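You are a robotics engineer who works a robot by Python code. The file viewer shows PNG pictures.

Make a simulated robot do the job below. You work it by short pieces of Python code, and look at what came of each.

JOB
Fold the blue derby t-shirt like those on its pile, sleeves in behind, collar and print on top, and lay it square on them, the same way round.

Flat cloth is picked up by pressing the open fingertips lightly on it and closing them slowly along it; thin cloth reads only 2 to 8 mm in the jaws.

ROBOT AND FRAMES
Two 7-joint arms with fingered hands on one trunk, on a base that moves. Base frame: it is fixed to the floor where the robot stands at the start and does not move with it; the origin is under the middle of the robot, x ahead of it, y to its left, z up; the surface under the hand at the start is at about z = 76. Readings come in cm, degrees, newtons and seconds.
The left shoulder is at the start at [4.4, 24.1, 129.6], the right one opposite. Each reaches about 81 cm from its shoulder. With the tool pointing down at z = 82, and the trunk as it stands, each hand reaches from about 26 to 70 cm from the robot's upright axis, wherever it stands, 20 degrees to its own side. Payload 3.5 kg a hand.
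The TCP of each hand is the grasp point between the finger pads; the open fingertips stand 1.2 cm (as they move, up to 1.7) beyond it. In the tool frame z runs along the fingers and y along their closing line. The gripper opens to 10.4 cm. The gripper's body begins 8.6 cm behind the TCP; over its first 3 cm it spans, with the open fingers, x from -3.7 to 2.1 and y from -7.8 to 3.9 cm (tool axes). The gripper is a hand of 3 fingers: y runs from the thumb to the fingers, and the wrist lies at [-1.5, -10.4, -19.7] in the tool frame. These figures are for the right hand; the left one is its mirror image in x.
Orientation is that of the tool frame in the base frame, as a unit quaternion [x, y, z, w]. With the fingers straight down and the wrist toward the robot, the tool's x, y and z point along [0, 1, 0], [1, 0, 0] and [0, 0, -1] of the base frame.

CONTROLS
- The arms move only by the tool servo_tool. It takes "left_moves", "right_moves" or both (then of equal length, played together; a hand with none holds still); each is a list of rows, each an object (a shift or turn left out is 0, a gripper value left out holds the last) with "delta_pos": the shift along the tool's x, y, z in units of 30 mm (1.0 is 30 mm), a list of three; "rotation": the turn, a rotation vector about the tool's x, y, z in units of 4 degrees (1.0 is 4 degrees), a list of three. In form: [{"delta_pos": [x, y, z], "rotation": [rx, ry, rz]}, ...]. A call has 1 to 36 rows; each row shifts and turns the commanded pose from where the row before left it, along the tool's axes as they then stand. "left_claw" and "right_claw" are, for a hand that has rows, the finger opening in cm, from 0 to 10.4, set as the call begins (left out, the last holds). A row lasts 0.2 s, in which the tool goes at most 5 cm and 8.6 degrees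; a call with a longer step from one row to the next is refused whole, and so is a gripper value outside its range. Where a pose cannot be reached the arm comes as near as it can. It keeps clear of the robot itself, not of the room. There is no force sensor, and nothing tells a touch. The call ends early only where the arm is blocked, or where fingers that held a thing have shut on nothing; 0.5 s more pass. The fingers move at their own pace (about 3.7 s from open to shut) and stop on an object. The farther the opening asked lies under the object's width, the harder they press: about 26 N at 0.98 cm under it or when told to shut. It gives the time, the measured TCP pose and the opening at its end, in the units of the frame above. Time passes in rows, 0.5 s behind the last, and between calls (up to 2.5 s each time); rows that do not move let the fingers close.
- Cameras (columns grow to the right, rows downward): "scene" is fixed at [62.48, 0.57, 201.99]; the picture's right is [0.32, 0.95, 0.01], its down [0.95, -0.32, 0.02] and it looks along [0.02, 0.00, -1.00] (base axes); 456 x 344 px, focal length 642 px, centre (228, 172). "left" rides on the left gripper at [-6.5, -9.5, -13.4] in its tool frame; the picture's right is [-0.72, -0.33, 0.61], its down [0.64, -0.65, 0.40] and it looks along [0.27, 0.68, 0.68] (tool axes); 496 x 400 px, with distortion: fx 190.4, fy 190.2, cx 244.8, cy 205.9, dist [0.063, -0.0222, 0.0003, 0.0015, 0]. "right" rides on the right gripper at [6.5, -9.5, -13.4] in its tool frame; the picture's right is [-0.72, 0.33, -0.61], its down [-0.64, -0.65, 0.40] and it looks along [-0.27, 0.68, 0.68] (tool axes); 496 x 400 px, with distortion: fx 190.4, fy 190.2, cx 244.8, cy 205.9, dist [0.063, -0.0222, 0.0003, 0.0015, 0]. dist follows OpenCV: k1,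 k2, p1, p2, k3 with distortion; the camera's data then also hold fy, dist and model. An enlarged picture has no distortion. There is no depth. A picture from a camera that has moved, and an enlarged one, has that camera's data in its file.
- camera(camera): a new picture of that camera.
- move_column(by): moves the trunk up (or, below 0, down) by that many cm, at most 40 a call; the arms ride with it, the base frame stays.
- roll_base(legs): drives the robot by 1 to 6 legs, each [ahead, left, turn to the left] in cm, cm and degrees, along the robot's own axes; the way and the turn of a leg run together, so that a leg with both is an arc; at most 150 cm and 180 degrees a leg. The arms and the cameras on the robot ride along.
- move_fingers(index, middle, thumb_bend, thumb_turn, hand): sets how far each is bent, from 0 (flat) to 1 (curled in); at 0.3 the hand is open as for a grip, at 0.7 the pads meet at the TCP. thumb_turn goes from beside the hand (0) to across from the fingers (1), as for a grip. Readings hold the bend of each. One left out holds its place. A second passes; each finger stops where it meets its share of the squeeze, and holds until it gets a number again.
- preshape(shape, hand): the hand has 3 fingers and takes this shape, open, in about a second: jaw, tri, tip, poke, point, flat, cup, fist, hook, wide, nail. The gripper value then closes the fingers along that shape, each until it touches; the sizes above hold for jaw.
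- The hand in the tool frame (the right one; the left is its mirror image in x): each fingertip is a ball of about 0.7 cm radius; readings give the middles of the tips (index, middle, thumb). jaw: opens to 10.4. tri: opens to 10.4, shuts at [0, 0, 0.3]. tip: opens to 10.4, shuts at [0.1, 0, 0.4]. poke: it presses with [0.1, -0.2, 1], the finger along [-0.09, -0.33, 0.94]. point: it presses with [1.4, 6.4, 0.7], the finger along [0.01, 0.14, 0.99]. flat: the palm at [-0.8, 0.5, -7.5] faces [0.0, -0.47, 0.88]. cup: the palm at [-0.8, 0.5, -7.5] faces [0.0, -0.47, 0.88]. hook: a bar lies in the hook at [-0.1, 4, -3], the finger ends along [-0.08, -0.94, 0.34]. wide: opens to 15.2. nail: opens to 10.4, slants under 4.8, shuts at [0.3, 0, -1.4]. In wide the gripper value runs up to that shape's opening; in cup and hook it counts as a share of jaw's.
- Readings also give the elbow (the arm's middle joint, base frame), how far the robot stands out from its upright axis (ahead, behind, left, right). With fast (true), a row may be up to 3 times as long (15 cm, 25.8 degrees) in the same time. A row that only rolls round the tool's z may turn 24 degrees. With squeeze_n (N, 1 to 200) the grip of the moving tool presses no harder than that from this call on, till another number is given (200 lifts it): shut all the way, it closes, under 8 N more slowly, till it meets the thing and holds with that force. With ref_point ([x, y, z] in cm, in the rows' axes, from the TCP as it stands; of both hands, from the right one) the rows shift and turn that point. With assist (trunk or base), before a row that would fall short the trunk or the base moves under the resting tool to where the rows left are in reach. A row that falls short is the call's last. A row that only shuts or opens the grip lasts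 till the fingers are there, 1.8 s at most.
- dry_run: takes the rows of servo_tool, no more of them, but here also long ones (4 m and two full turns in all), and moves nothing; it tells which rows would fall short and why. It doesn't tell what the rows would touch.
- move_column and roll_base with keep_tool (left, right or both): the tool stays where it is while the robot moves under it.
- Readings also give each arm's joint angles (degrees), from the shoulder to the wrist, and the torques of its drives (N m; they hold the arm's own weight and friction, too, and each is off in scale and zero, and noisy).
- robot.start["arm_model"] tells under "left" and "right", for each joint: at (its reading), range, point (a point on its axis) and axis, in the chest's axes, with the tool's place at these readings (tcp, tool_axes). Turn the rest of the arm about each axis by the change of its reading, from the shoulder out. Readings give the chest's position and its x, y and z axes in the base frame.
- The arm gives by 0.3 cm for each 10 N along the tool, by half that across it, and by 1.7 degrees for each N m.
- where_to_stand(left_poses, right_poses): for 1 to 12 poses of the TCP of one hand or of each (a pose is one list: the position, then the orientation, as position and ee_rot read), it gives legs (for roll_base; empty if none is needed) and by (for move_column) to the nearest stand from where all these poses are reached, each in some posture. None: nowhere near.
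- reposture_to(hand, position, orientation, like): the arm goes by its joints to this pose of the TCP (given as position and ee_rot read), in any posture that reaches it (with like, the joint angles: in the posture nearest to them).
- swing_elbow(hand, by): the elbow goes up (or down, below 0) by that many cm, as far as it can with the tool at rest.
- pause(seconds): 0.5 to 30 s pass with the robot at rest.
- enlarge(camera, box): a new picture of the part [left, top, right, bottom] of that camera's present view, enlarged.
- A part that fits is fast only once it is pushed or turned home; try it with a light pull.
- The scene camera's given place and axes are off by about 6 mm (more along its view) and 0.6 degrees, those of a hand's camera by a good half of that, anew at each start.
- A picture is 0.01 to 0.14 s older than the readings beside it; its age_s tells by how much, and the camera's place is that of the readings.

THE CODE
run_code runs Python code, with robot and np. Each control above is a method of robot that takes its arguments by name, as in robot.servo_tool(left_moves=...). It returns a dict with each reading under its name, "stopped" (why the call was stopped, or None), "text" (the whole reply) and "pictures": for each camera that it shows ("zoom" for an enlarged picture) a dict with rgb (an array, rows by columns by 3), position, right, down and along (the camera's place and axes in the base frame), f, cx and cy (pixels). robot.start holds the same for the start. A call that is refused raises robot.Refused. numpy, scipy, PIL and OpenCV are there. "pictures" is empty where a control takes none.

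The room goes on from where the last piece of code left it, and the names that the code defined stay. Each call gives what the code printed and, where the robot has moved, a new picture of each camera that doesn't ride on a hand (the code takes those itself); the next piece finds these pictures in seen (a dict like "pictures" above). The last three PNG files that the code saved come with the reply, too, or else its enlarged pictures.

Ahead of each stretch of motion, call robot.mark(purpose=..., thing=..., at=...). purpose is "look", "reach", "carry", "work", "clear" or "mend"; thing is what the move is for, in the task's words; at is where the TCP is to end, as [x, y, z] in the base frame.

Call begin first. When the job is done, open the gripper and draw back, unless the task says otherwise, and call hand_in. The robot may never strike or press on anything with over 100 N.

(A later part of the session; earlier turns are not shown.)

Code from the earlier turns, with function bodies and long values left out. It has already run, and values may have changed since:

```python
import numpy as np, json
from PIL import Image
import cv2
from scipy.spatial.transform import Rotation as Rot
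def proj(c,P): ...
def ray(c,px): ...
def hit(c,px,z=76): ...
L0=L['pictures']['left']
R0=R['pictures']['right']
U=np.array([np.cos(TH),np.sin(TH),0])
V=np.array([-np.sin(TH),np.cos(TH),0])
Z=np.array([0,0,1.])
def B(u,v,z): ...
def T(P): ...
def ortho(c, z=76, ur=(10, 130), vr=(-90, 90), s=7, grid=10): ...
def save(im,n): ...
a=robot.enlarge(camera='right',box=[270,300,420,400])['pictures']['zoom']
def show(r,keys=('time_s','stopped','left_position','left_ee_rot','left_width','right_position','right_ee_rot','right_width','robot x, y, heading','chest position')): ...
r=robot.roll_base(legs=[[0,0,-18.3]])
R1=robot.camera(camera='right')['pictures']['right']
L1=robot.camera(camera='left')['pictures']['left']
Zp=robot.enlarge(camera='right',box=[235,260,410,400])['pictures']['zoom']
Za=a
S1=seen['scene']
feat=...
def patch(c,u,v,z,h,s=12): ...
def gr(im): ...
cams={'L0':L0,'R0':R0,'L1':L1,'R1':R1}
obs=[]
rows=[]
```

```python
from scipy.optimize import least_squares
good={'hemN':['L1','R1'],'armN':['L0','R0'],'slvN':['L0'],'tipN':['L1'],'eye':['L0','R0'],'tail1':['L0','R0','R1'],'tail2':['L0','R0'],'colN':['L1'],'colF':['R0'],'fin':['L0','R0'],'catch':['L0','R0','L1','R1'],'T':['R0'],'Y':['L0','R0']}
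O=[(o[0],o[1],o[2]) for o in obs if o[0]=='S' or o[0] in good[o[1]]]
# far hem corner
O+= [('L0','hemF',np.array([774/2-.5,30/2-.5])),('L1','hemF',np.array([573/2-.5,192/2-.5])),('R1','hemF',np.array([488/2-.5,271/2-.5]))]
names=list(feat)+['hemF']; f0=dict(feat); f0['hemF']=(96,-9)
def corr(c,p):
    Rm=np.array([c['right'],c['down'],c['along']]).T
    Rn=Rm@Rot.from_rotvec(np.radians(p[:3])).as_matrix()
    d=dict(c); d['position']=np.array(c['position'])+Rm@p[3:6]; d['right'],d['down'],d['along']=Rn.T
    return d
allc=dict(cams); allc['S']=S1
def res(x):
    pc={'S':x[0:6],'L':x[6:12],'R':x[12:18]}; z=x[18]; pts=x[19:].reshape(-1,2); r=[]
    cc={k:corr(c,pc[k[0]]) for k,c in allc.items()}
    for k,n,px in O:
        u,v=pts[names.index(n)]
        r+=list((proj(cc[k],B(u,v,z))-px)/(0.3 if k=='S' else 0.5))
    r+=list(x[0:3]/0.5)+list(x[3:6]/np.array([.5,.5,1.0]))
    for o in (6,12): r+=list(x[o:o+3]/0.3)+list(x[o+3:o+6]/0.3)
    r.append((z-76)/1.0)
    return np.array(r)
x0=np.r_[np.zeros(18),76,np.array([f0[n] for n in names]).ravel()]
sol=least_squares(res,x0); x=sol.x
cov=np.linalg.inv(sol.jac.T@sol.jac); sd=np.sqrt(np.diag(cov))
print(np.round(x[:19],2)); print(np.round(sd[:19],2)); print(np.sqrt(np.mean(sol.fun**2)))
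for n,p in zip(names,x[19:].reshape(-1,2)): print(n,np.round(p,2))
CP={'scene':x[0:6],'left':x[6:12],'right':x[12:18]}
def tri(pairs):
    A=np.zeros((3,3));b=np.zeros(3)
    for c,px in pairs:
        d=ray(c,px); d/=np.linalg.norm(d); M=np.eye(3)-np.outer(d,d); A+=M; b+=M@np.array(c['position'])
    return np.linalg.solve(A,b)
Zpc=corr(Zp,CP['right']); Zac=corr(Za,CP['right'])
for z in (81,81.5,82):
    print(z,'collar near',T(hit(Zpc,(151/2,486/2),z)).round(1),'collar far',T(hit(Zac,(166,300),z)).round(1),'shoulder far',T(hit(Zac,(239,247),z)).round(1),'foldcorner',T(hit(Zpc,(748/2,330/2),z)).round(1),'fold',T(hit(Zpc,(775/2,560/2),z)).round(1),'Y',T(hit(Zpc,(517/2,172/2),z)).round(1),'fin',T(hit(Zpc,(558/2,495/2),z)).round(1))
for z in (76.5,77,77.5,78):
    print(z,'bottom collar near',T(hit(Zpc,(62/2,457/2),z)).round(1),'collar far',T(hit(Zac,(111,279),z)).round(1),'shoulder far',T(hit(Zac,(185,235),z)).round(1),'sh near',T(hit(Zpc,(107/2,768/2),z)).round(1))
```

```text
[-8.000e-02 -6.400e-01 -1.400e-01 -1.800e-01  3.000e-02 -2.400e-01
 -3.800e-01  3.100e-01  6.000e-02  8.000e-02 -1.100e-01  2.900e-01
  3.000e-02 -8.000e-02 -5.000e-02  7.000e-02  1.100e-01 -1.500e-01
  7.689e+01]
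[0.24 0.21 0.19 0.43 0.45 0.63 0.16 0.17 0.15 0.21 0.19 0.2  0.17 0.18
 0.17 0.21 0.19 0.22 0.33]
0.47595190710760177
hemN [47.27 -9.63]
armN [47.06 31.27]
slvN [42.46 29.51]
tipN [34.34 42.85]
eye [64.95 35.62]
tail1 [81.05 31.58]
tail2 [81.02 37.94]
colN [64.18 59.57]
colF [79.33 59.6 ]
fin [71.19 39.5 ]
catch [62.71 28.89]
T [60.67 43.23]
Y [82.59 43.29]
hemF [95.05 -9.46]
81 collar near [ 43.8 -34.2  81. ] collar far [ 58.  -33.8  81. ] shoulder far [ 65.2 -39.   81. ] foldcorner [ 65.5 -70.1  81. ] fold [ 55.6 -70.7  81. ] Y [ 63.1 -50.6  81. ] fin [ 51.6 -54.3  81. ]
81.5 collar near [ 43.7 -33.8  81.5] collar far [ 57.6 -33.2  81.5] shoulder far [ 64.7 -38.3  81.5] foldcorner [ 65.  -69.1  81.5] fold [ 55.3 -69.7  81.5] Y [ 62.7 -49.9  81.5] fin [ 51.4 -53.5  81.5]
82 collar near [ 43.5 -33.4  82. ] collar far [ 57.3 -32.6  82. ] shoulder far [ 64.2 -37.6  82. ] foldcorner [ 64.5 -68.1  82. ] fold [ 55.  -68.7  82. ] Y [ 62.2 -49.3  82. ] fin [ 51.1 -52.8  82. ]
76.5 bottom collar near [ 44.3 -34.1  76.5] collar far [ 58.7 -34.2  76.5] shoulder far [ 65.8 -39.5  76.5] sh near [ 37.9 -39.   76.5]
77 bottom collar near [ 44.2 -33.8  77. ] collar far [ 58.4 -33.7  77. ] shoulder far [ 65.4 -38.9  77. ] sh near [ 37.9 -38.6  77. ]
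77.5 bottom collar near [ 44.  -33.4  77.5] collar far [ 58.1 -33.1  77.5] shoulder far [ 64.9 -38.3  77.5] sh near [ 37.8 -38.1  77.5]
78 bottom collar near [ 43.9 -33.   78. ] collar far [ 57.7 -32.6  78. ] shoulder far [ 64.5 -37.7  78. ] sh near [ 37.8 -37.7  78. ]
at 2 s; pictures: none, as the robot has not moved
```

```python
def Rt(yaw=0,pitch=0,roll=0):
    # table frame: yaw about z (left +), pitch + = fingers point along tool-forward, roll about forward axis
    R0m=np.array([V,U,-Z]).T
    return Rot.from_rotvec(Z*np.radians(yaw))*Rot.from_rotvec(U*np.radians(roll))*Rot.from_rotvec(-V*np.radians(pitch))*Rot.from_matrix(R0m)
print(Rt().as_quat(), T(Rt(pitch=20).apply([0,0,1])))
st=r
def pose(h,r=None):
    r=r or st
    return np.array(r[h+'_position'],float),Rot.from_quat(r[h+'_ee_rot'])
def rows_from(p,R,poses):
    out=[]
    for q,Q in poses:
        out.append({'delta_pos':(R.inv().apply(q-p)/3).tolist(),'rotation':(np.degrees((R.inv()*Q).as_rotvec())/4).tolist()})
        p,R=q,Q
    return out
def dry(h,wps,off=(0,0,0)):
    p,R=pose(h)
    ps=[(B(w[0]-off[0],w[1]-off[1],w[2]-off[2]),Rt(*w[3:])) for w in wps]
    d=robot.dry_run(**{h+'_moves':rows_from(p,R,ps)}); return d['text']
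for ub in (2,5,8):
  for h,v in (('left',54),('right',-7.3)):
    w=[(58,v,82),(58,v,78),(64,v,104),(39,v,79,0,20),(39,v,86,0,10),(65,v,82),(65,v,78),(56,v,93),(40,v,102),(65,v,79,0,-10)]
    print(ub,h,dry(h,w,(ub,23.3,0)))
```

```text
[0.81259245 0.58283231 0.         0.        ] [ 3.42020143e-01 -4.64042611e-18 -9.39692621e-01]
2 left left hand would fall short: row 10 (row 10: the arm is stretched; short by 1.8 cm and 1.0 degrees; the last pose is in reach with the trunk moved by -10.0 cm; with assist the robot looks for a place from which the rows are in reach)
left fingertips at the last pose, as now bent (base frame): [[74.7, 6.5, 77.7], [75.3, 8.1, 77.6], [64.0, 10.8, 79.9]]
2 right right hand would fall short: row 10 (row 10: the arm is stretched; short by 1.7 cm and 0.0 degrees; the last pose is in reach with the trunk moved by -10.0 cm; with assist the robot looks for a place from which the rows are in reach)
right fingertips at the last pose, as now bent (base frame): [[55.4, -50.4, 77.7], [54.9, -52.1, 77.6], [44.3, -47.3, 79.8]]
5 left left hand would fall short: row 9 (row 9: joint 4 at its end (1 is at the shoulder); short by 0.3 cm and 0.0 degrees; another posture of the arm reaches the last pose; with assist the robot looks for a place from which the rows are in reach)
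left fingertips at the last pose, as now bent (base frame): [[71.9, 7.5, 77.7], [72.5, 9.0, 77.6], [61.2, 11.7, 79.9]]
5 right right hand would fall short: row 9 (row 9: joint 4 at its end (1 is at the shoulder); short by 0.6 cm and 0.0 degrees; another posture of the arm reaches the last pose; with assist the robot looks for a place from which the rows are in reach)
right fingertips at the last pose, as now bent (base frame): [[52.6, -49.5, 77.7], [52.1, -51.1, 77.6], [41.5, -46.4, 79.8]]
8 left left hand would fall short: row 9 (row 9: joint 4 at its end (1 is at the shoulder); short by 3.1 cm and 0.0 degrees; another posture of the arm reaches the last pose; with assist the robot looks for a place from which the rows are in reach)
left fingertips at the last pose, as now bent (base frame): [[69.0, 8.4, 77.7], [69.6, 10.0, 77.6], [58.3, 12.7, 79.9]]
8 right right hand would fall short: row 9 (row 9: joint 4 at its end (1 is at the shoulder); short by 3.4 cm and 0.0 degrees; another posture of the arm reaches the last pose; with assist the robot looks for a place from which the rows are in reach)
right fingertips at the last pose, as now bent (base frame): [[49.7, -48.5, 77.7], [49.3, -50.2, 77.6], [38.6, -45.4, 79.8]]
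at 2 s; pictures: scene
```

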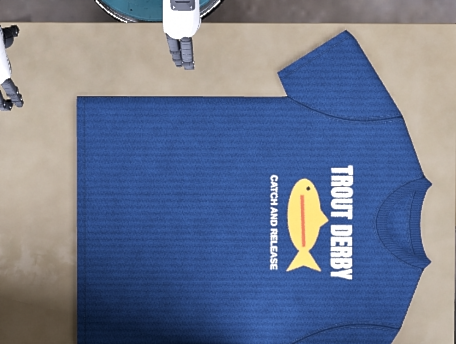

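```python
from scipy.interpolate import PchipInterpolator, CubicSpline
cmd={}
def sync(r):
    global st
    st=r
    for h in ('left','right'): cmd[h]=pose(h,r)
def ease(n):
    t=np.arange(1,n+1)/n; return 0.5-0.5*np.cos(np.pi*t)
def plan(h,wps,n,lin=False):
    # wps: (u,v,z,yaw,pitch,roll); smooth path from the commanded pose
    p,R=cmd[h]
    P=np.array([p]+[B(*w[:3]) for w in wps]); Rs=[R]+[Rt(*w[3:]) for w in wps]
    rv=np.array([(Q*R.inv()).as_rotvec() for Q in Rs])
    d=np.r_[0,np.cumsum(np.maximum(np.linalg.norm(np.diff(P,axis=0),axis=1),1e-3)+0.1*np.degrees(np.linalg.norm(np.diff(rv,axis=0),axis=1)))]; d/=d[-1]
    s=np.arange(1,n+1)/n if lin else ease(n)
    Pi=PchipInterpolator(d,P)(s); ri=PchipInterpolator(d,rv)(s)
    return [(a,Rot.from_rotvec(b)*R) for a,b in zip(Pi,ri)]
def play(left=None,right=None,lc=None,rc=None,test=False,**kw):
    global st
    args={}
    for h,ps,c in (('left',left,lc),('right',right,rc)):
        if ps is not None:
            args[h+'_moves']=rows_from(*cmd[h],ps)
            if c is not None and not test: args[h+'_claw']=c
    if test:
        t=robot.dry_run(**args)['text']; print(t); return t
    r=robot.servo_tool(**args,**kw); st=r
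    for h,ps in (('left',left),('right',right)):
        if ps is not None: cmd[h]=ps[-1]
    rep(r); return r
def rep(r):
    print('t',r['time_s'],'stopped',r['stopped'])
    for h in ('left','right'):
        p,R=pose(h,r)
        print(h,T(p).round(2),'err',T(p-cmd[h][0]).round(2),np.degrees((R*cmd[h][1].inv()).magnitude()).round(1),'w',r[h+'_width'],r[h+'_fingertips'],r[h+'_bend'])
        print('   q',r[h+'_joint angles'],'tq',r[h+'_joint torques'])
def cam(n): return corr(robot.camera(camera=n)['pictures'][n],CP[n])
def zoom(n,box): return corr(robot.enlarge(camera=n,box=box)['pictures']['zoom'],CP[n])
def big(c,n,k=2): Image.fromarray(c['rgb']).resize((c['rgb'].shape[1]*k,c['rgb'].shape[0]*k),Image.LANCZOS).save(n)
robot.mark(purpose='reach',thing='blue derby t-shirt, near side at shoulder and hem',at=B(58.1,53.8,82).round(1).tolist())
r=robot.roll_base(legs=[[3.9,23.3,-0.3]]); show(r); sync(r)
pl=plan('left',[(57,52,88),(58.1,53.8,82)],12); pr=plan('right',[(57,-5.5,87),(58.1,-7.2,82)],12)
t=play(pl,pr,test=True)
if 'short' not in t:
    play(pl,pr,6.0,6.0)
    L2=cam('left'); R2=cam('right'); big(L2,'left.png'); big(R2,'right.png')
```

```text
time_s 3.6 
stopped None 
left_position [52.04, 20.61, 102.7] ('uvz', [42.68, 36.21, 102.7])
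left_ee_rot [0.813, 0.583, 0.0, 0.001] 
left_width 10.38 
right_position [48.82, -7.54, 98.22] ('uvz', [48.66, 8.51, 98.22])
right_ee_rot [0.812, 0.584, -0.001, 0.0] 
right_width 10.35 
robot x, y, heading [11.07, 20.63, -18.9] 
chest position [13.34, 20.15, 129.71] ('uvz', [6.18, 23.36, 129.71])
every row is in reach
left fingertips at the last pose, as now bent (base frame): [[77.5, 29.9, 81.8], [78.2, 31.5, 81.7], [66.6, 34.2, 81.9]]
right fingertips at the last pose, as now bent (base frame): [[58.4, -26.8, 81.7], [57.9, -28.4, 81.6], [47.1, -23.6, 81.8]]
t 6.4 stopped None
left [58.05 53.83 82.08] err [-0.05  0.03  0.08] 0.2 w 5.94 [[-0.59, 3.65, 0.4], [1.04, 3.76, 0.44], [0.01, -3.83, 0.28]] [0.47, 0.47, 0.47, 1.0]
   q [42.7, 43.4, -63.1, 77.1, 30.7, -41.8, 45.6] tq [11.53, 5.22, 5.59, 2.58, -0.27, 0.33, 0.08]
right [58.09 -7.18 81.98] err [-0.01  0.02 -0.02] 0.1 w 6.0 [[0.59, 3.71, 0.48], [-1.01, 3.7, 0.42], [-0.02, -3.81, 0.36]] [0.47, 0.47, 0.47, 1.0]
   q [25.9, 30.0, -27.1, 76.9, 23.6, -51.2, 20.4] tq [10.51, 4.0, 3.11, 5.15, -0.17, 0.61, 0.03]
at 6 s; pictures: scene, left.png, right.png
```

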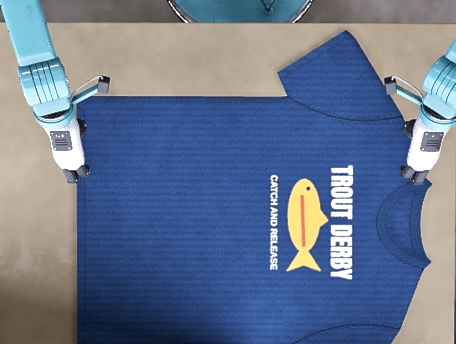

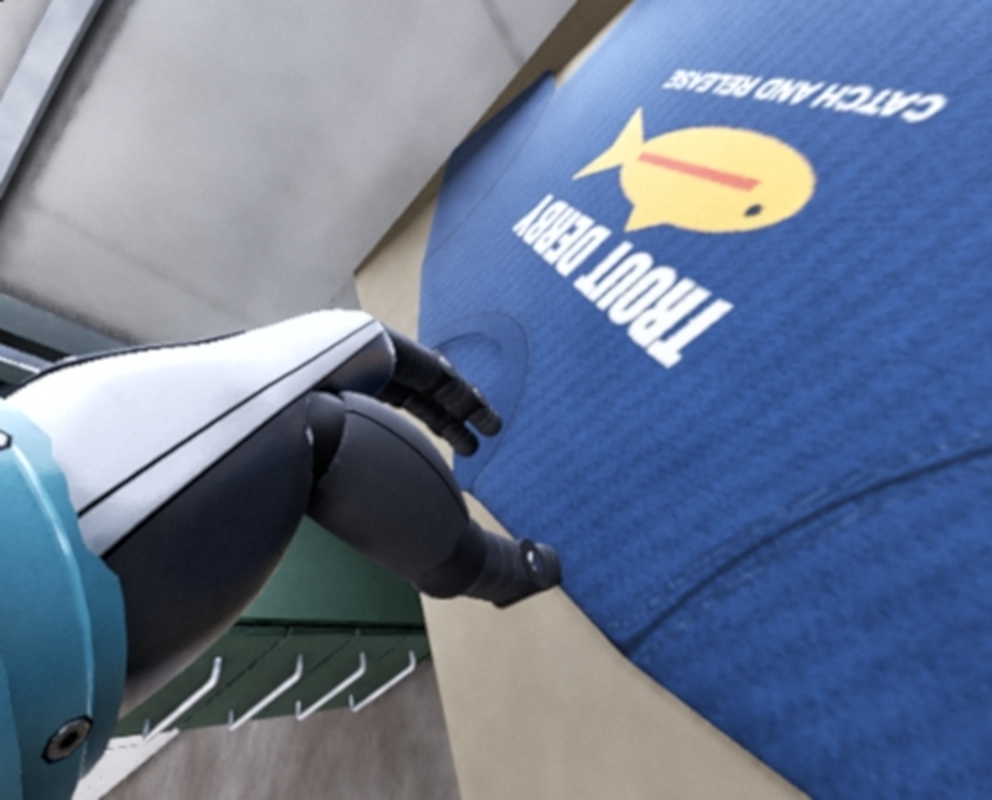

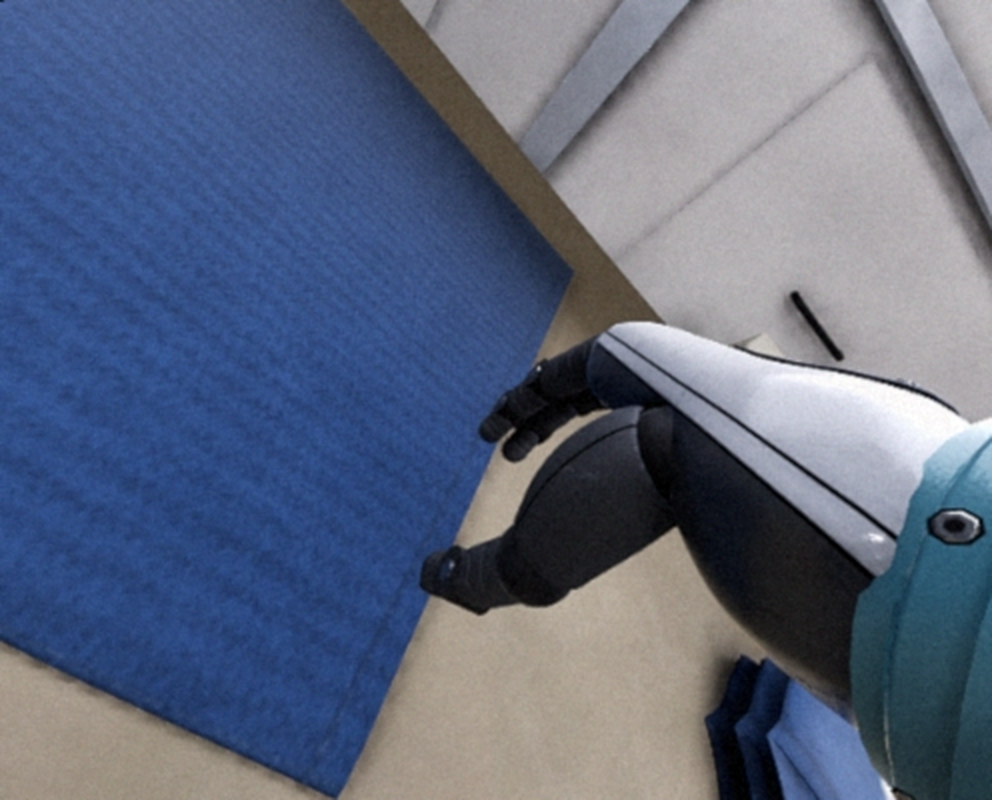

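```python
L2r=robot.camera(camera='left')['pictures']['left']; R2r=robot.camera(camera='right')['pictures']['right']
allc['L2']=L2r; allc['R2']=R2r
feat['seam']=(50.9,55.7)
names2=names+['seam']; f0['seam']=(51,54)
O2=O+[('S','seam',proj(S1,B(50.9,55.7,76)))]
Sc=corr(S1,CP['scene']); rows=[]
for k,ns in (('L2',['eye','tail1','tail2','fin','catch','T','Y','seam']),('R2',['hemN'])):
    c=corr(allc[k],CP['left' if k[0]=='L' else 'right'])
    for n in ns:
        u,v,_=T(hit(Sc,proj(S1,B(*feat[n],76)),76.9))
        t=patch(Sc,u,v,76.9,1.5 if n=='hemN' else 2.5); hh=1.5 if n=='hemN' else 2.5
        im=patch(c,u,v,76.9,hh+1.5)
        m=cv2.matchTemplate(gr(im),gr(t),cv2.TM_CCOEFF_NORMED); _,mx,_,loc=cv2.minMaxLoc(m)
        uu=u-1.5+loc[1]/12; vv=v-1.5+loc[0]/12
        print(k,n,round(mx,3),round(uu-u,2),round(vv-v,2))
        if mx>0.9 and n!='hemN': O2.append((k,n,proj(c,B(uu,vv,76.9))))
O2+=[('R2','hemN',np.array([337/2-.5,799/2-.5])),('R2','hemF',np.array([574/2-.5,270/2-.5]))]
O=O2; names=names2
x0=np.r_[np.zeros(18),76,np.array([f0[n] for n in names]).ravel()]
sol=least_squares(res,x0); x=sol.x
sd=np.sqrt(np.diag(np.linalg.inv(sol.jac.T@sol.jac)))
np.set_printoptions(suppress=True,linewidth=150)
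print(np.round(x[:19],2)); print(np.round(sd[:19],2)); print(np.sqrt(np.mean(sol.fun**2)))
for n,p in zip(names,x[19:].reshape(-1,2)): print(n,np.round(p,2))
CP={'scene':x[0:6],'left':x[6:12],'right':x[12:18]}; ZC=x[18]
save(ortho(corr(L2r,CP['left']),z=ZC,ur=(40,100),vr=(20,70),s=14,grid=5),'o_l.png')
save(ortho(corr(R2r,CP['right']),z=ZC,ur=(40,100),vr=(-45,15),s=14,grid=5),'o_r.png')
```

```text
L2 eye 0.999 0.08 0.58
L2 tail1 0.993 -0.42 0.83
L2 tail2 0.991 -0.33 0.58
L2 fin 0.996 -0.08 0.5
L2 catch 0.941 0.08 0.75
L2 T 0.995 0.17 0.42
L2 Y 0.987 -0.33 0.42
L2 seam 0.999 0.25 0.33
R2 hemN 0.581 1.5 0.25
[-0.25 -0.55 -0.12 -0.11  0.22 -1.19 -0.29  0.29 -0.01 -0.09 -0.05  0.42  0.05 -0.17 -0.06  0.24 -0.    0.12 76.42]
[0.2  0.19 0.11 0.42 0.44 0.27 0.07 0.1  0.11 0.18 0.18 0.17 0.13 0.11 0.12 0.18 0.16 0.18 0.21]
0.5417836459642349
hemN [47.66 -9.68]
armN [47.47 31.66]
slvN [42.8  29.88]
tipN [34.59 43.38]
eye [65.58 36.06]
tail1 [81.86 32.03]
tail2 [81.82 38.41]
colN [64.78 60.3 ]
colF [80.12 60.34]
fin [71.87 39.98]
catch [63.29 29.27]
T [61.24 43.74]
Y [83.41 43.81]
hemF [96.19 -9.56]
seam [51.55 54.47]
at 6 s; pictures: o_l.png, o_r.png
```

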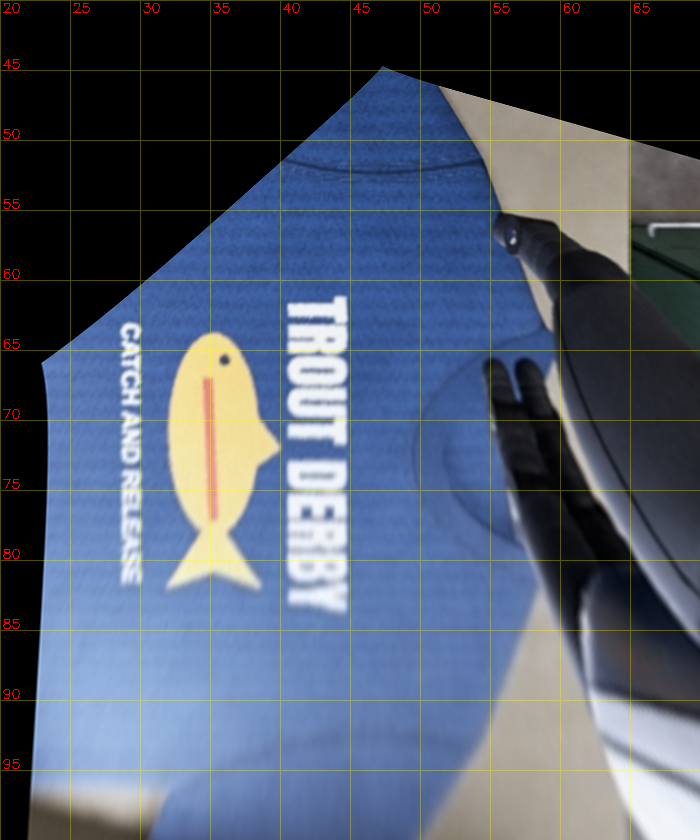

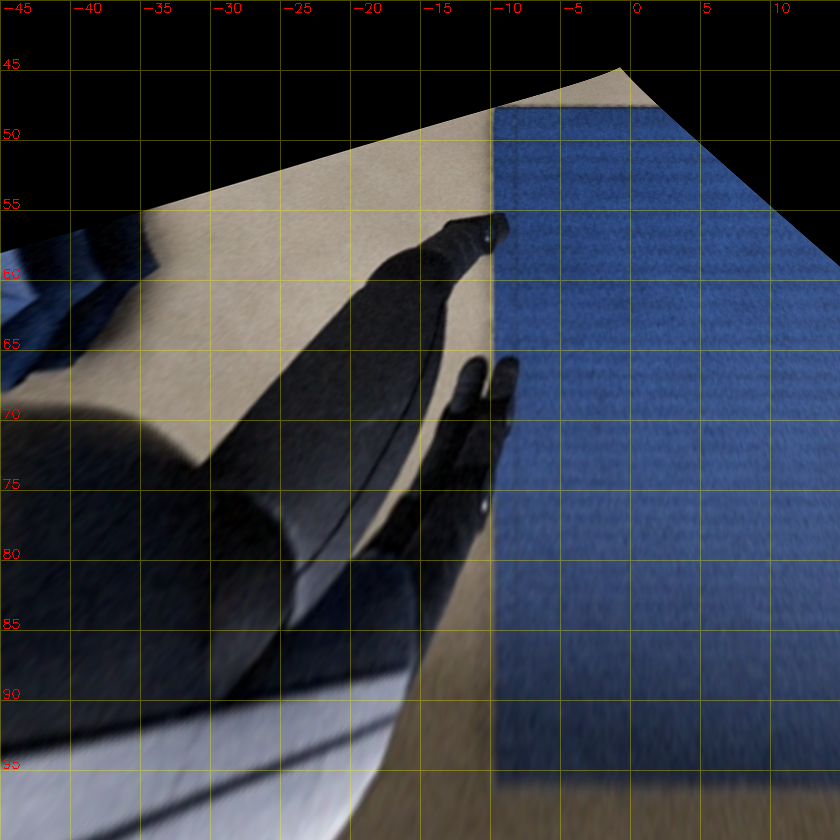

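```python
robot.mark(purpose='reach',thing='blue derby t-shirt, near side at shoulder and hem',at=B(58.6,54.0,77.3).round(1).tolist())
r=play(plan('left',[(58.6,54.0,79),(58.6,54.0,77.3)],7),plan('right',[(58.6,-7.0,79),(58.6,-7.0,77.3)],7))
L3=zoom('left',[190,170,340,320]); R3=zoom('right',[156,170,306,320]); big(L3,'left.png'); big(R3,'right.png')
```

```text
t 8.3 stopped None
left [58.53 54.01 77.38] err [-0.07  0.01  0.08] 0.2 w 5.94 [[-0.59, 3.65, 0.4], [1.04, 3.76, 0.44], [0.01, -3.83, 0.28]] [0.47, 0.47, 0.47, 1.0]
   q [41.4, 37.2, -63.8, 64.2, 29.8, -33.8, 42.9] tq [11.28, 3.75, 4.57, 1.84, -0.14, 0.41, 0.02]
right [58.57 -6.99 77.35] err [-0.03  0.01  0.05] 0.2 w 6.03 [[0.59, 3.71, 0.48], [-1.01, 3.7, 0.42], [-0.02, -3.81, 0.36]] [0.47, 0.47, 0.47, 1.0]
   q [27.5, 25.7, -28.6, 64.4, 22.8, -42.0, 17.6] tq [10.09, 3.51, 2.35, 4.73, -0.09, 0.37, 0.02]
at 8 s; pictures: scene, left.png, right.png
```

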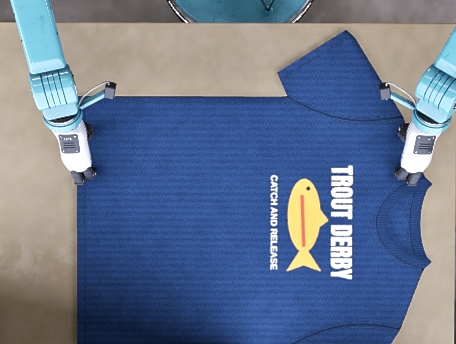

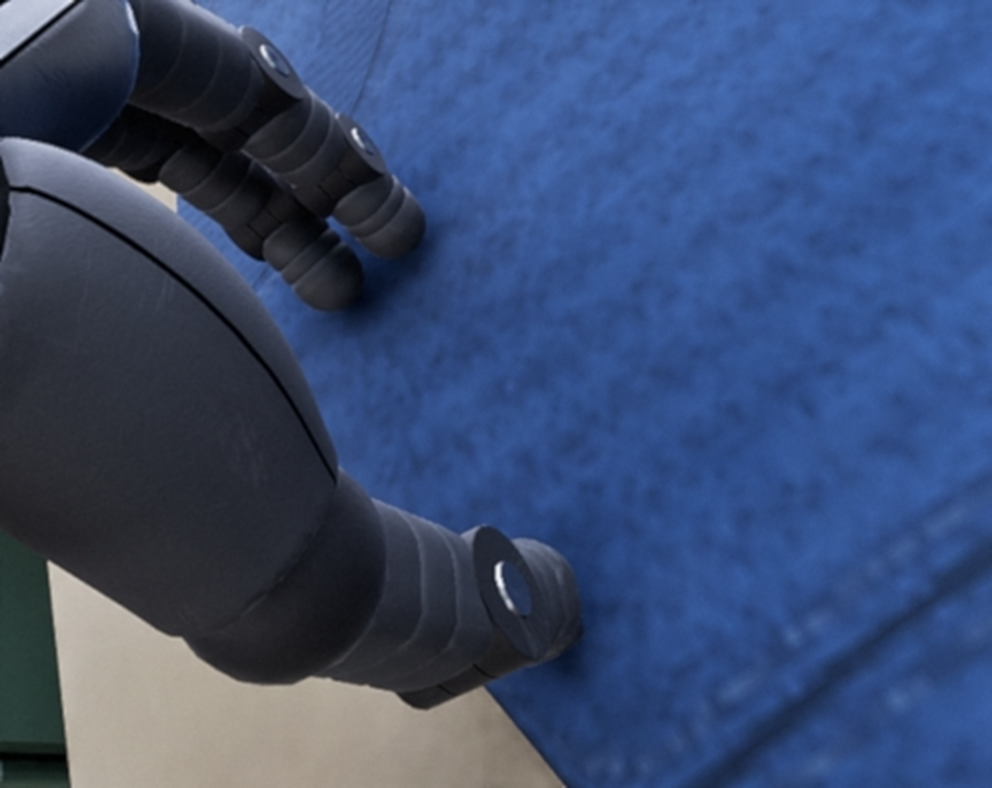

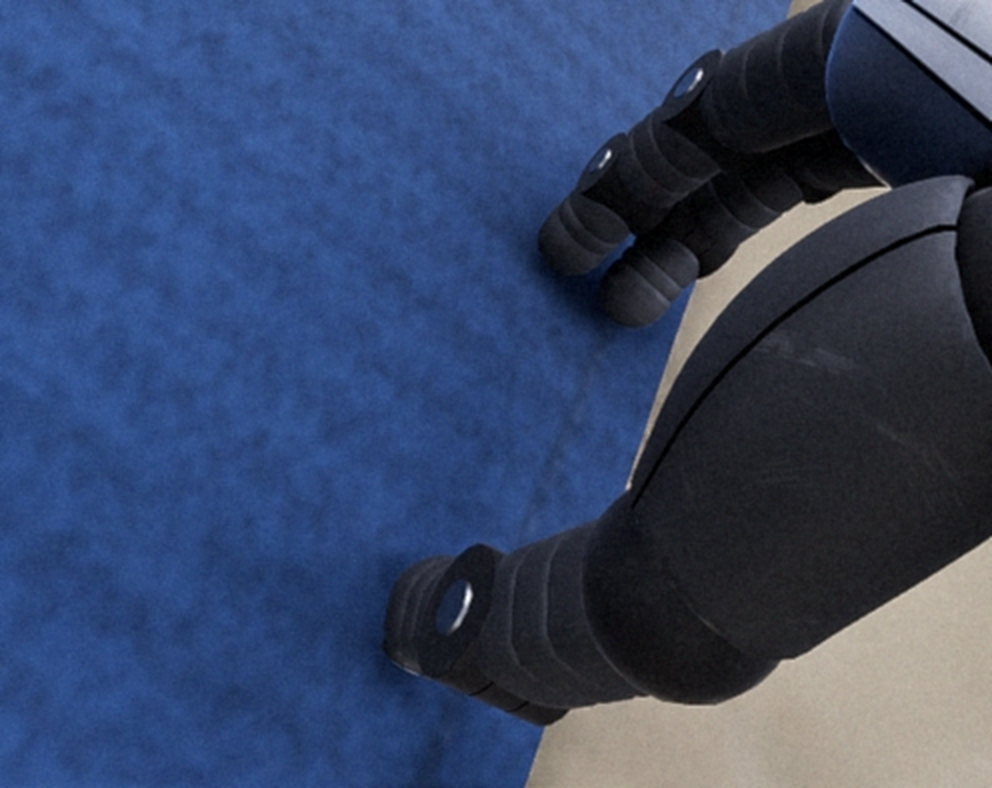

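```python
r=play(plan('left',[(58.6,54.0,77.0)],2),plan('right',[(58.6,-7.0,77.0)],2))
L3=zoom('left',[190,170,340,320]); R3=zoom('right',[156,170,306,320]); save(np.hstack([L3['rgb'],R3['rgb']]),'lr.png')
```

```text
t 8.9 stopped None
left [58.58 53.99 77.3 ] err [-0.02 -0.01  0.3 ] 0.3 w 5.97 [[-0.59, 3.65, 0.4], [1.07, 3.51, 0.42], [0.01, -3.83, 0.28]] [0.47, 0.48, 0.47, 1.0]
   q [41.3, 36.9, -63.7, 63.7, 29.5, -33.3, 42.9] tq [9.34, 3.62, 3.43, 1.17, -0.07, 0.03, 0.0]
right [58.58 -6.99 77.3 ] err [-0.02  0.01  0.3 ] 0.3 w 6.03 [[0.59, 3.71, 0.48], [-1.01, 3.7, 0.42], [-0.02, -3.81, 0.36]] [0.47, 0.47, 0.47, 1.0]
   q [27.6, 25.5, -28.6, 64.0, 22.7, -41.7, 17.5] tq [9.13, 3.15, 1.7, 3.05, 0.02, 0.12, -0.1]
at 9 s; pictures: scene, lr.png
```

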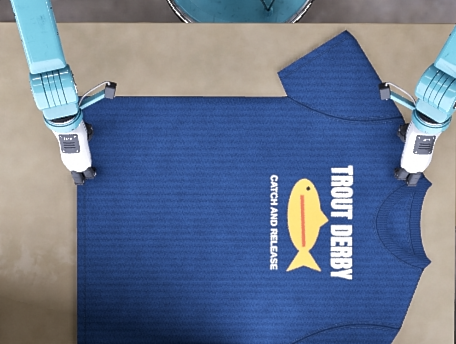

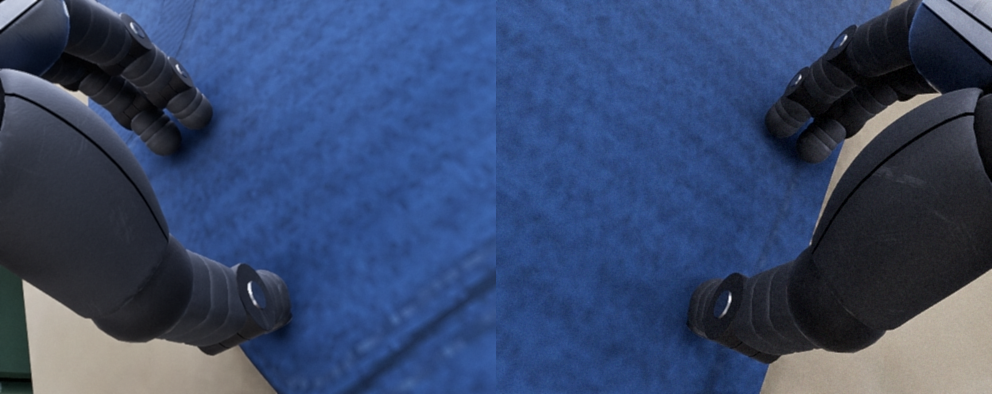

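```python
robot.mark(purpose='reach',thing='blue derby t-shirt, pinch near fold line',at=B(58.6,54.0,77.3).round(1).tolist())
def hold(h,n): return [cmd[h]]*n
r=play(hold('left',11),hold('right',11),0.0,0.0)
def fingers():
    a=zoom('left',[190,170,340,320]); b=zoom('right',[156,170,306,320]); 
    im=np.hstack([a['rgb'],b['rgb']]); Image.fromarray(im).resize((int(im.shape[1]*1.5),int(im.shape[0]*1.5)),Image.LANCZOS).save('lr.png')
fingers()
```

```text
t 13.9 stopped None
left [58.59 53.98 77.38] err [-0.01 -0.02  0.38] 0.2 w 0.0 [[-0.59, 0.4, 0.4], [0.89, 0.5, 0.43], [-0.15, -1.3, 0.35]] [0.69, 0.71, 0.69, 1.0]
   q [41.5, 37.0, -63.8, 63.8, 30.1, -33.6, 42.6] tq [9.39, 4.16, 3.12, 0.86, -0.13, 0.01, -0.03]
right [58.6  -6.92 77.35] err [0.   0.08 0.35] 0.2 w 0.0 [[0.63, 0.22, 0.43], [-1.29, -0.02, 0.32], [-0.02, -1.2, 0.38]] [0.7, 0.72, 0.69, 1.0]
   q [27.7, 25.5, -28.6, 64.0, 22.9, -42.0, 17.5] tq [8.43, 4.2, 1.87, 2.94, -0.27, 0.05, -0.13]
at 14 s; pictures: scene, lr.png
```

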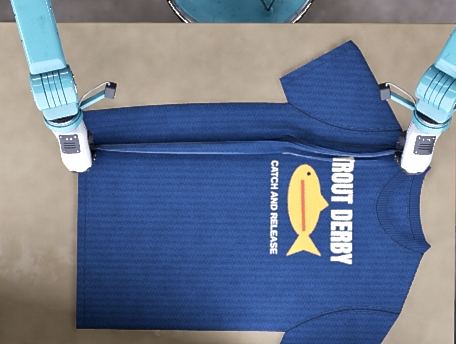

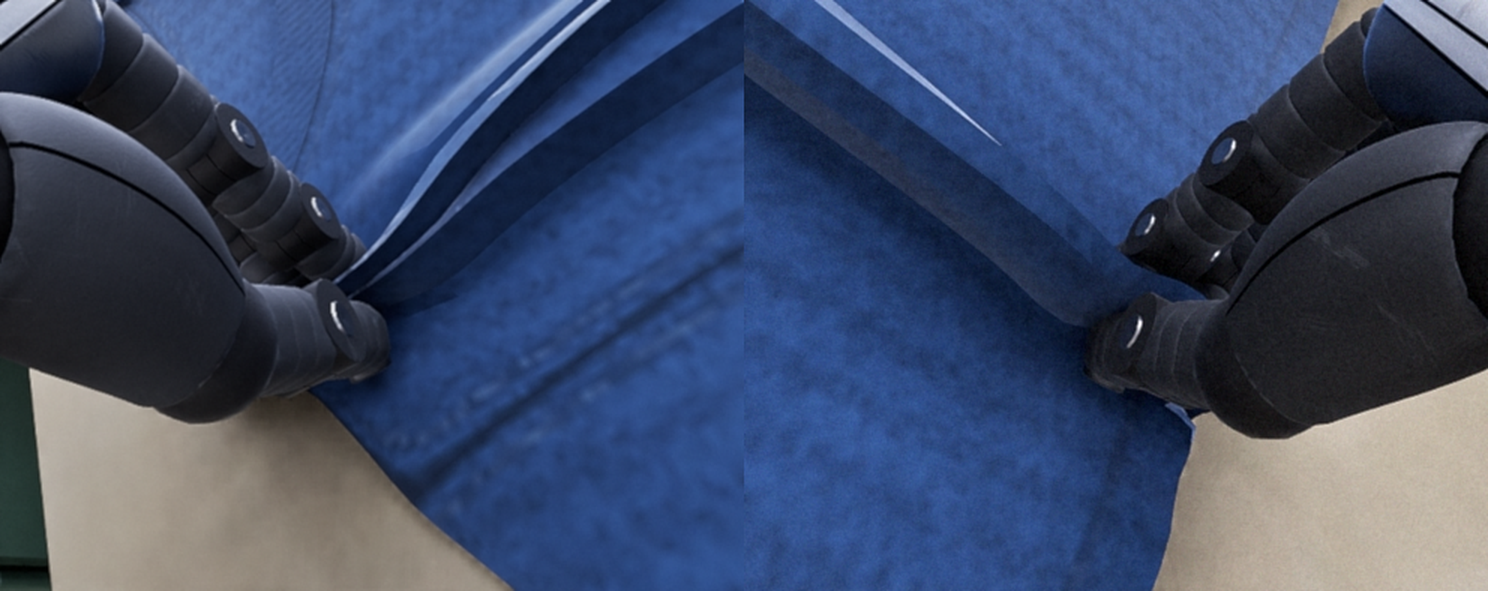

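```python
robot.mark(purpose='work',thing='blue derby t-shirt, fold near side and sleeve under',at=B(63,54.0,103).round(1).tolist())
r=play(plan('left',[(58.6,54.0,79),(59.5,54.2,88)],9),plan('right',[(58.6,-7.0,79),(59.5,-7.2,88)],9))
def views(sc=True):
    global Lc,Rc
    Lc=cam('left'); Rc=cam('right')
    im=np.hstack([Lc['rgb'],Rc['rgb']]); Image.fromarray(im).resize((int(im.shape[1]*1.6),int(im.shape[0]*1.6)),Image.LANCZOS).save('hands.png')
views(); fingers()
```

```text
t 16.1 stopped None
left [59.43 54.2  88.07] err [-0.07  0.    0.07] 0.2 w 0.0 [[-0.59, 0.4, 0.4], [0.89, 0.5, 0.43], [-0.15, -1.3, 0.35]] [0.69, 0.71, 0.69, 1.0]
   q [48.0, 47.2, -62.1, 83.9, 36.7, -49.2, 43.0] tq [12.89, 5.71, 6.1, 1.5, -0.33, 0.26, -0.05]
right [59.44 -7.2  87.94] err [-0.06 -0.   -0.06] 0.2 w 0.0 [[0.63, 0.22, 0.43], [-1.29, -0.02, 0.32], [-0.02, -1.2, 0.38]] [0.7, 0.72, 0.69, 1.0]
   q [29.9, 32.7, -26.5, 84.0, 26.6, -60.6, 21.3] tq [11.79, 5.44, 4.03, 4.68, -0.25, 0.43, -0.09]
at 17 s; pictures: scene, hands.png, lr.png
```

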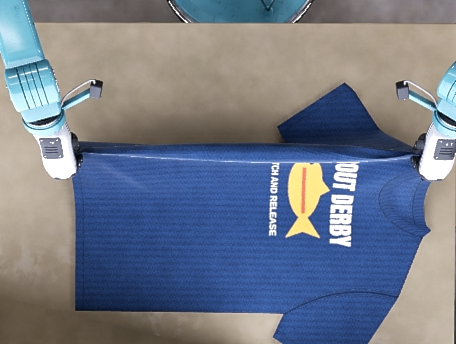

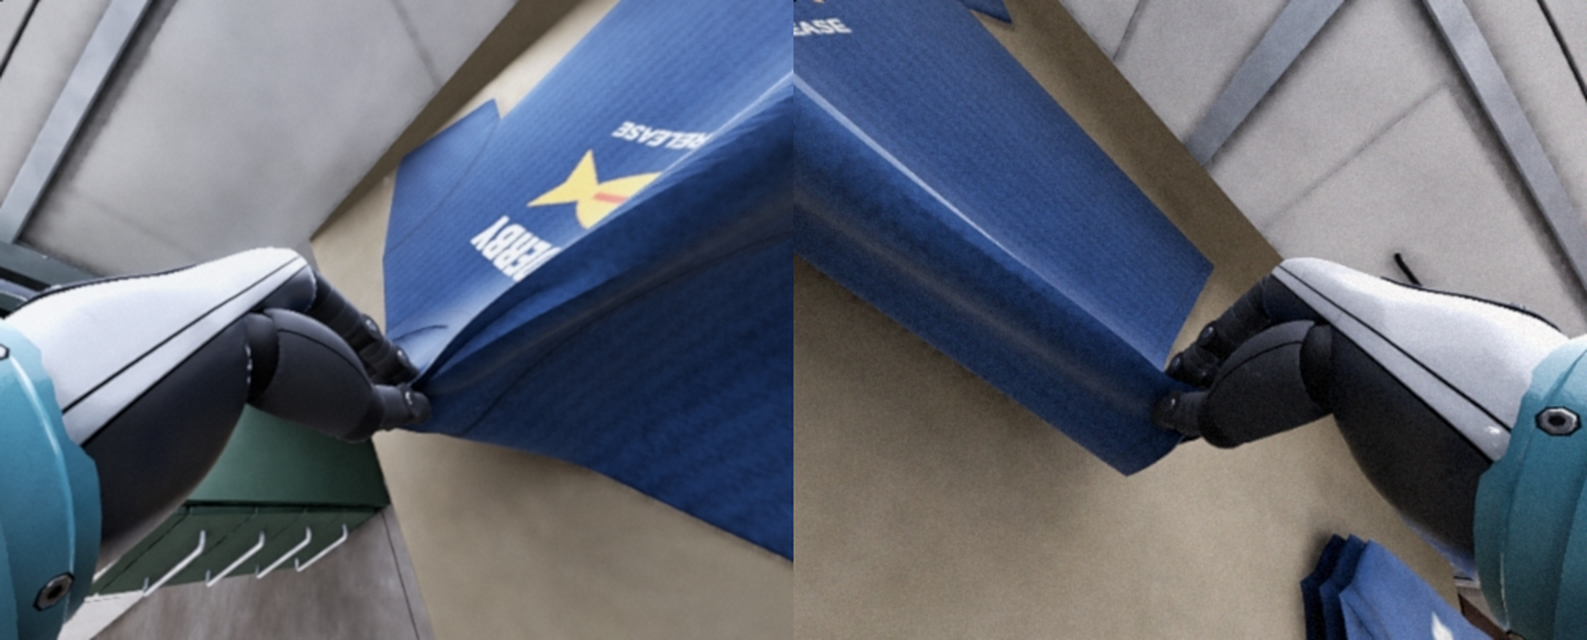

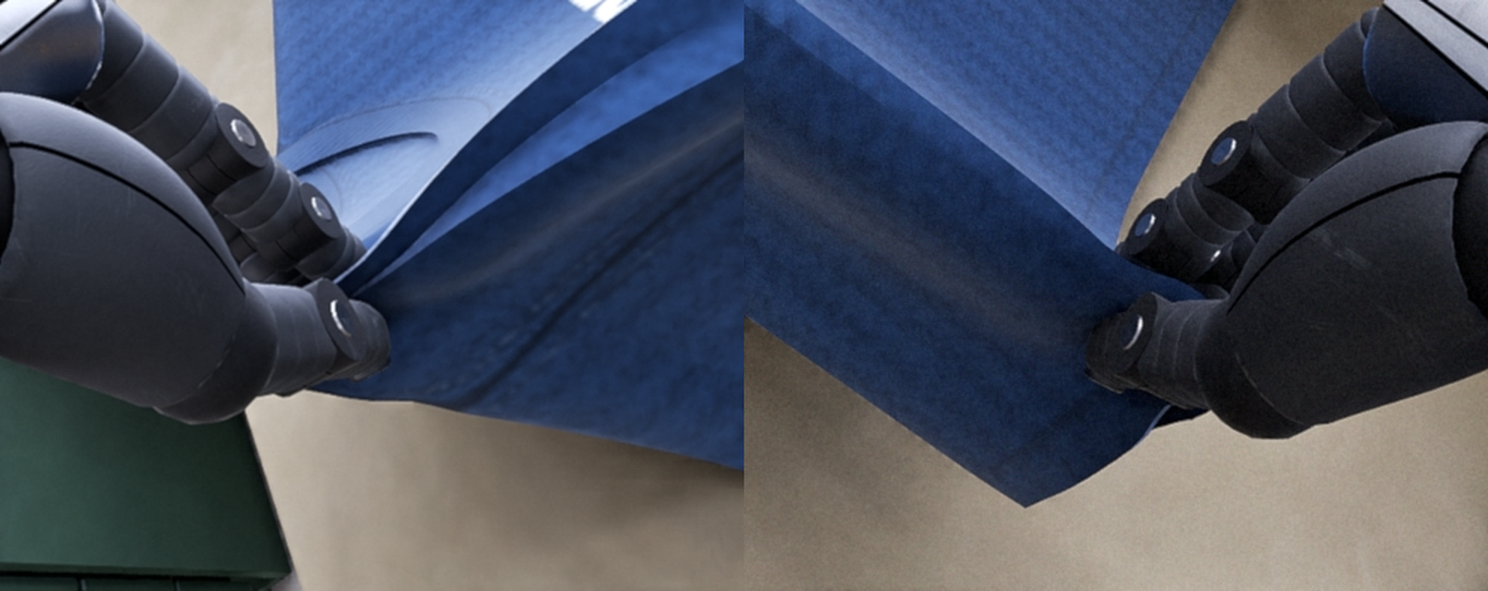

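```python
r=play(plan('left',[(63.5,54.3,101)],9),plan('right',[(63.5,-7.3,101)],9))
views()
S2=corr(seen['scene'],CP['scene'])
```

```text
t 18.8 stopped None
left [ 63.47  54.33 101.05] err [-0.03  0.03  0.05] 0.1 w 0.0 [[-0.59, 0.4, 0.4], [0.89, 0.42, 0.35], [-0.15, -1.3, 0.35]] [0.69, 0.71, 0.69, 1.0]
   q [62.6, 47.4, -58.8, 85.4, 48.5, -63.8, 35.1] tq [14.17, 3.81, 6.57, 1.2, -0.47, 0.32, -0.05]
right [ 63.41  -7.31 100.98] err [-0.09 -0.01 -0.02] 0.2 w 0.0 [[0.63, 0.22, 0.43], [-1.29, -0.02, 0.32], [-0.02, -1.2, 0.38]] [0.7, 0.72, 0.69, 1.0]
   q [45.4, 32.8, -25.1, 85.9, 32.4, -77.6, 18.9] tq [13.9, 4.09, 4.01, 4.08, -0.34, 0.38, -0.11]
at 19 s; pictures: scene, hands.png
```

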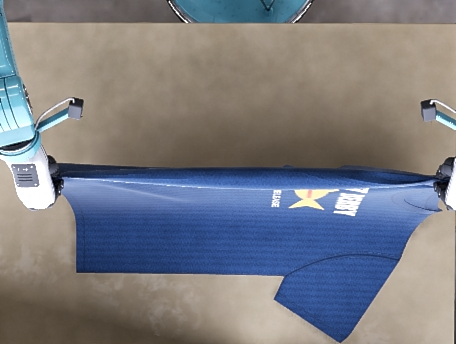

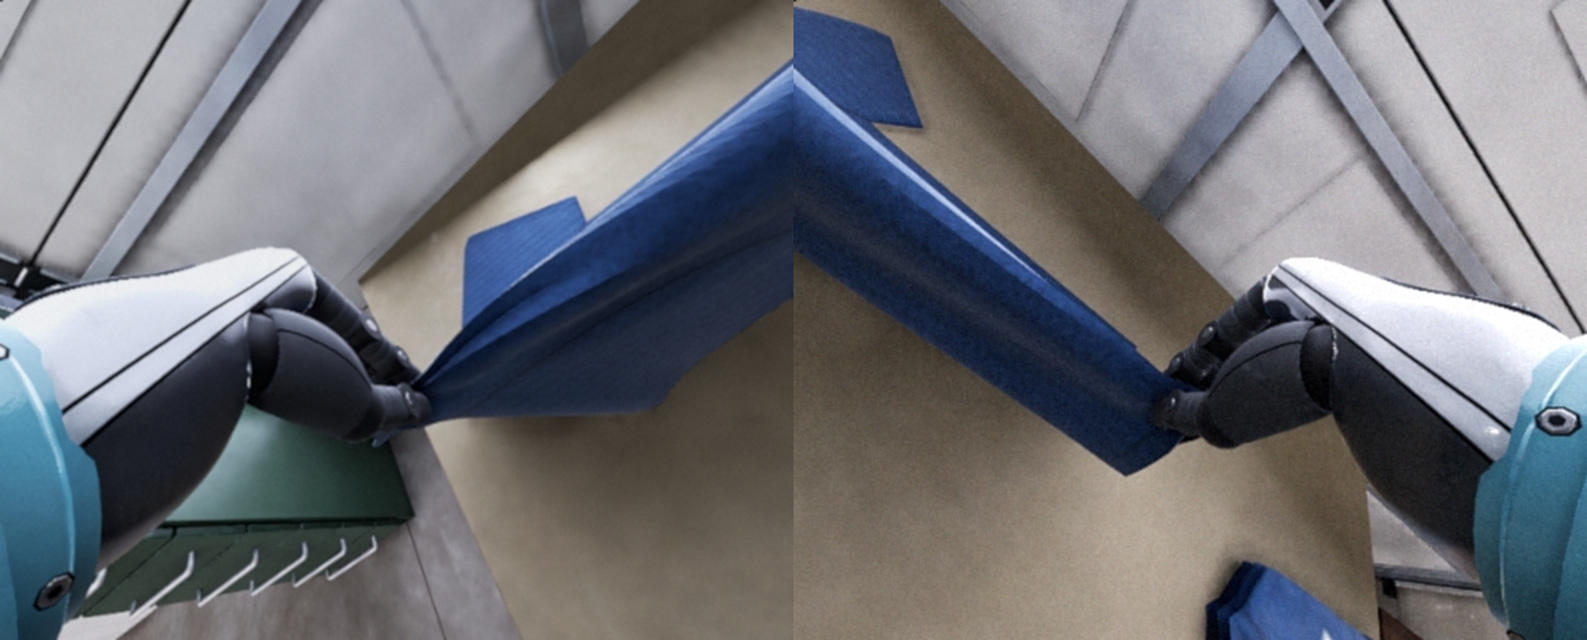

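```python
def hitu(c,px,u):
    d=ray(c,px); o=np.array(c['position']); return T(o+d*(u-o@U)/(d@U))
for u in (61,62,63): print(hitu(Lc,(665/1.6,403/1.6),u).round(1), hitu(Rc,(1127/1.6-496,474/1.6),u).round(1))
print('far edge',T(hit(S2,(78,272),76.4)),T(hit(S2,(284,276),76.4)))
wp=[(61,98,0,2),(53,89,0,12),(45.5,81.3,0,22),(41.3,78.6,0,25)]
pl=plan('left',[(u,54.3,z,y,p) for u,z,y,p in wp],20); pr=plan('right',[(u,-7.3,z,y,p) for u,z,y,p in wp],20)
t=play(pl,pr,test=True)
if 'short' not in t:
    robot.mark(purpose='work',thing='blue derby t-shirt, fold near side and sleeve under',at=B(41.3,54.3,78.6).round(1).tolist())
    play(pl,pr); views(); fingers()
```

```text
[61.  42.3 77.6] [ 61.  -10.3  93. ]
[62.  41.5 72.2] [ 62.  -11.7  89.9]
[63.  40.6 66.8] [ 63.  -13.   86.8]
far edge [82.43376528 -9.51473978 76.4       ] [83.13158671 31.37048426 76.4       ]
every row is in reach
left fingertips at the last pose, as now bent (base frame): [[56.8, 37.5, 78.5], [57.3, 38.9, 78.5], [55.5, 38.4, 77.7]]
right fingertips at the last pose, as now bent (base frame): [[37.3, -19.7, 78.3], [36.4, -21.5, 78.3], [35.9, -19.9, 77.7]]
t 23.9 stopped None
left [41.23 54.29 78.63] err [-0.07 -0.01  0.03] 0.2 w 0.0 [[-0.62, 0.39, 0.5], [0.85, 0.46, 0.38], [-0.15, -1.3, 0.35]] [0.68, 0.7, 0.69, 1.0]
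   q [-4.4, 53.2, -48.2, 101.1, -55.3, -39.1, 110.4] tq [3.2, 7.15, 3.56, 3.18, -0.43, -0.56, -0.01]
right [41.28 -7.3  78.61] err [-0.02 -0.    0.01] 0.1 w 0.0 [[0.63, 0.22, 0.43], [-1.24, 0.08, 0.3], [-0.02, -1.2, 0.38]] [0.7, 0.72, 0.69, 1.0]
   q [-23.3, 21.5, -4.0, 101.3, -17.7, -12.8, 38.9] tq [1.49, 3.8, 1.99, 5.64, -0.08, 0.37, -0.05]
at 24 s; pictures: scene, hands.png, lr.png
```

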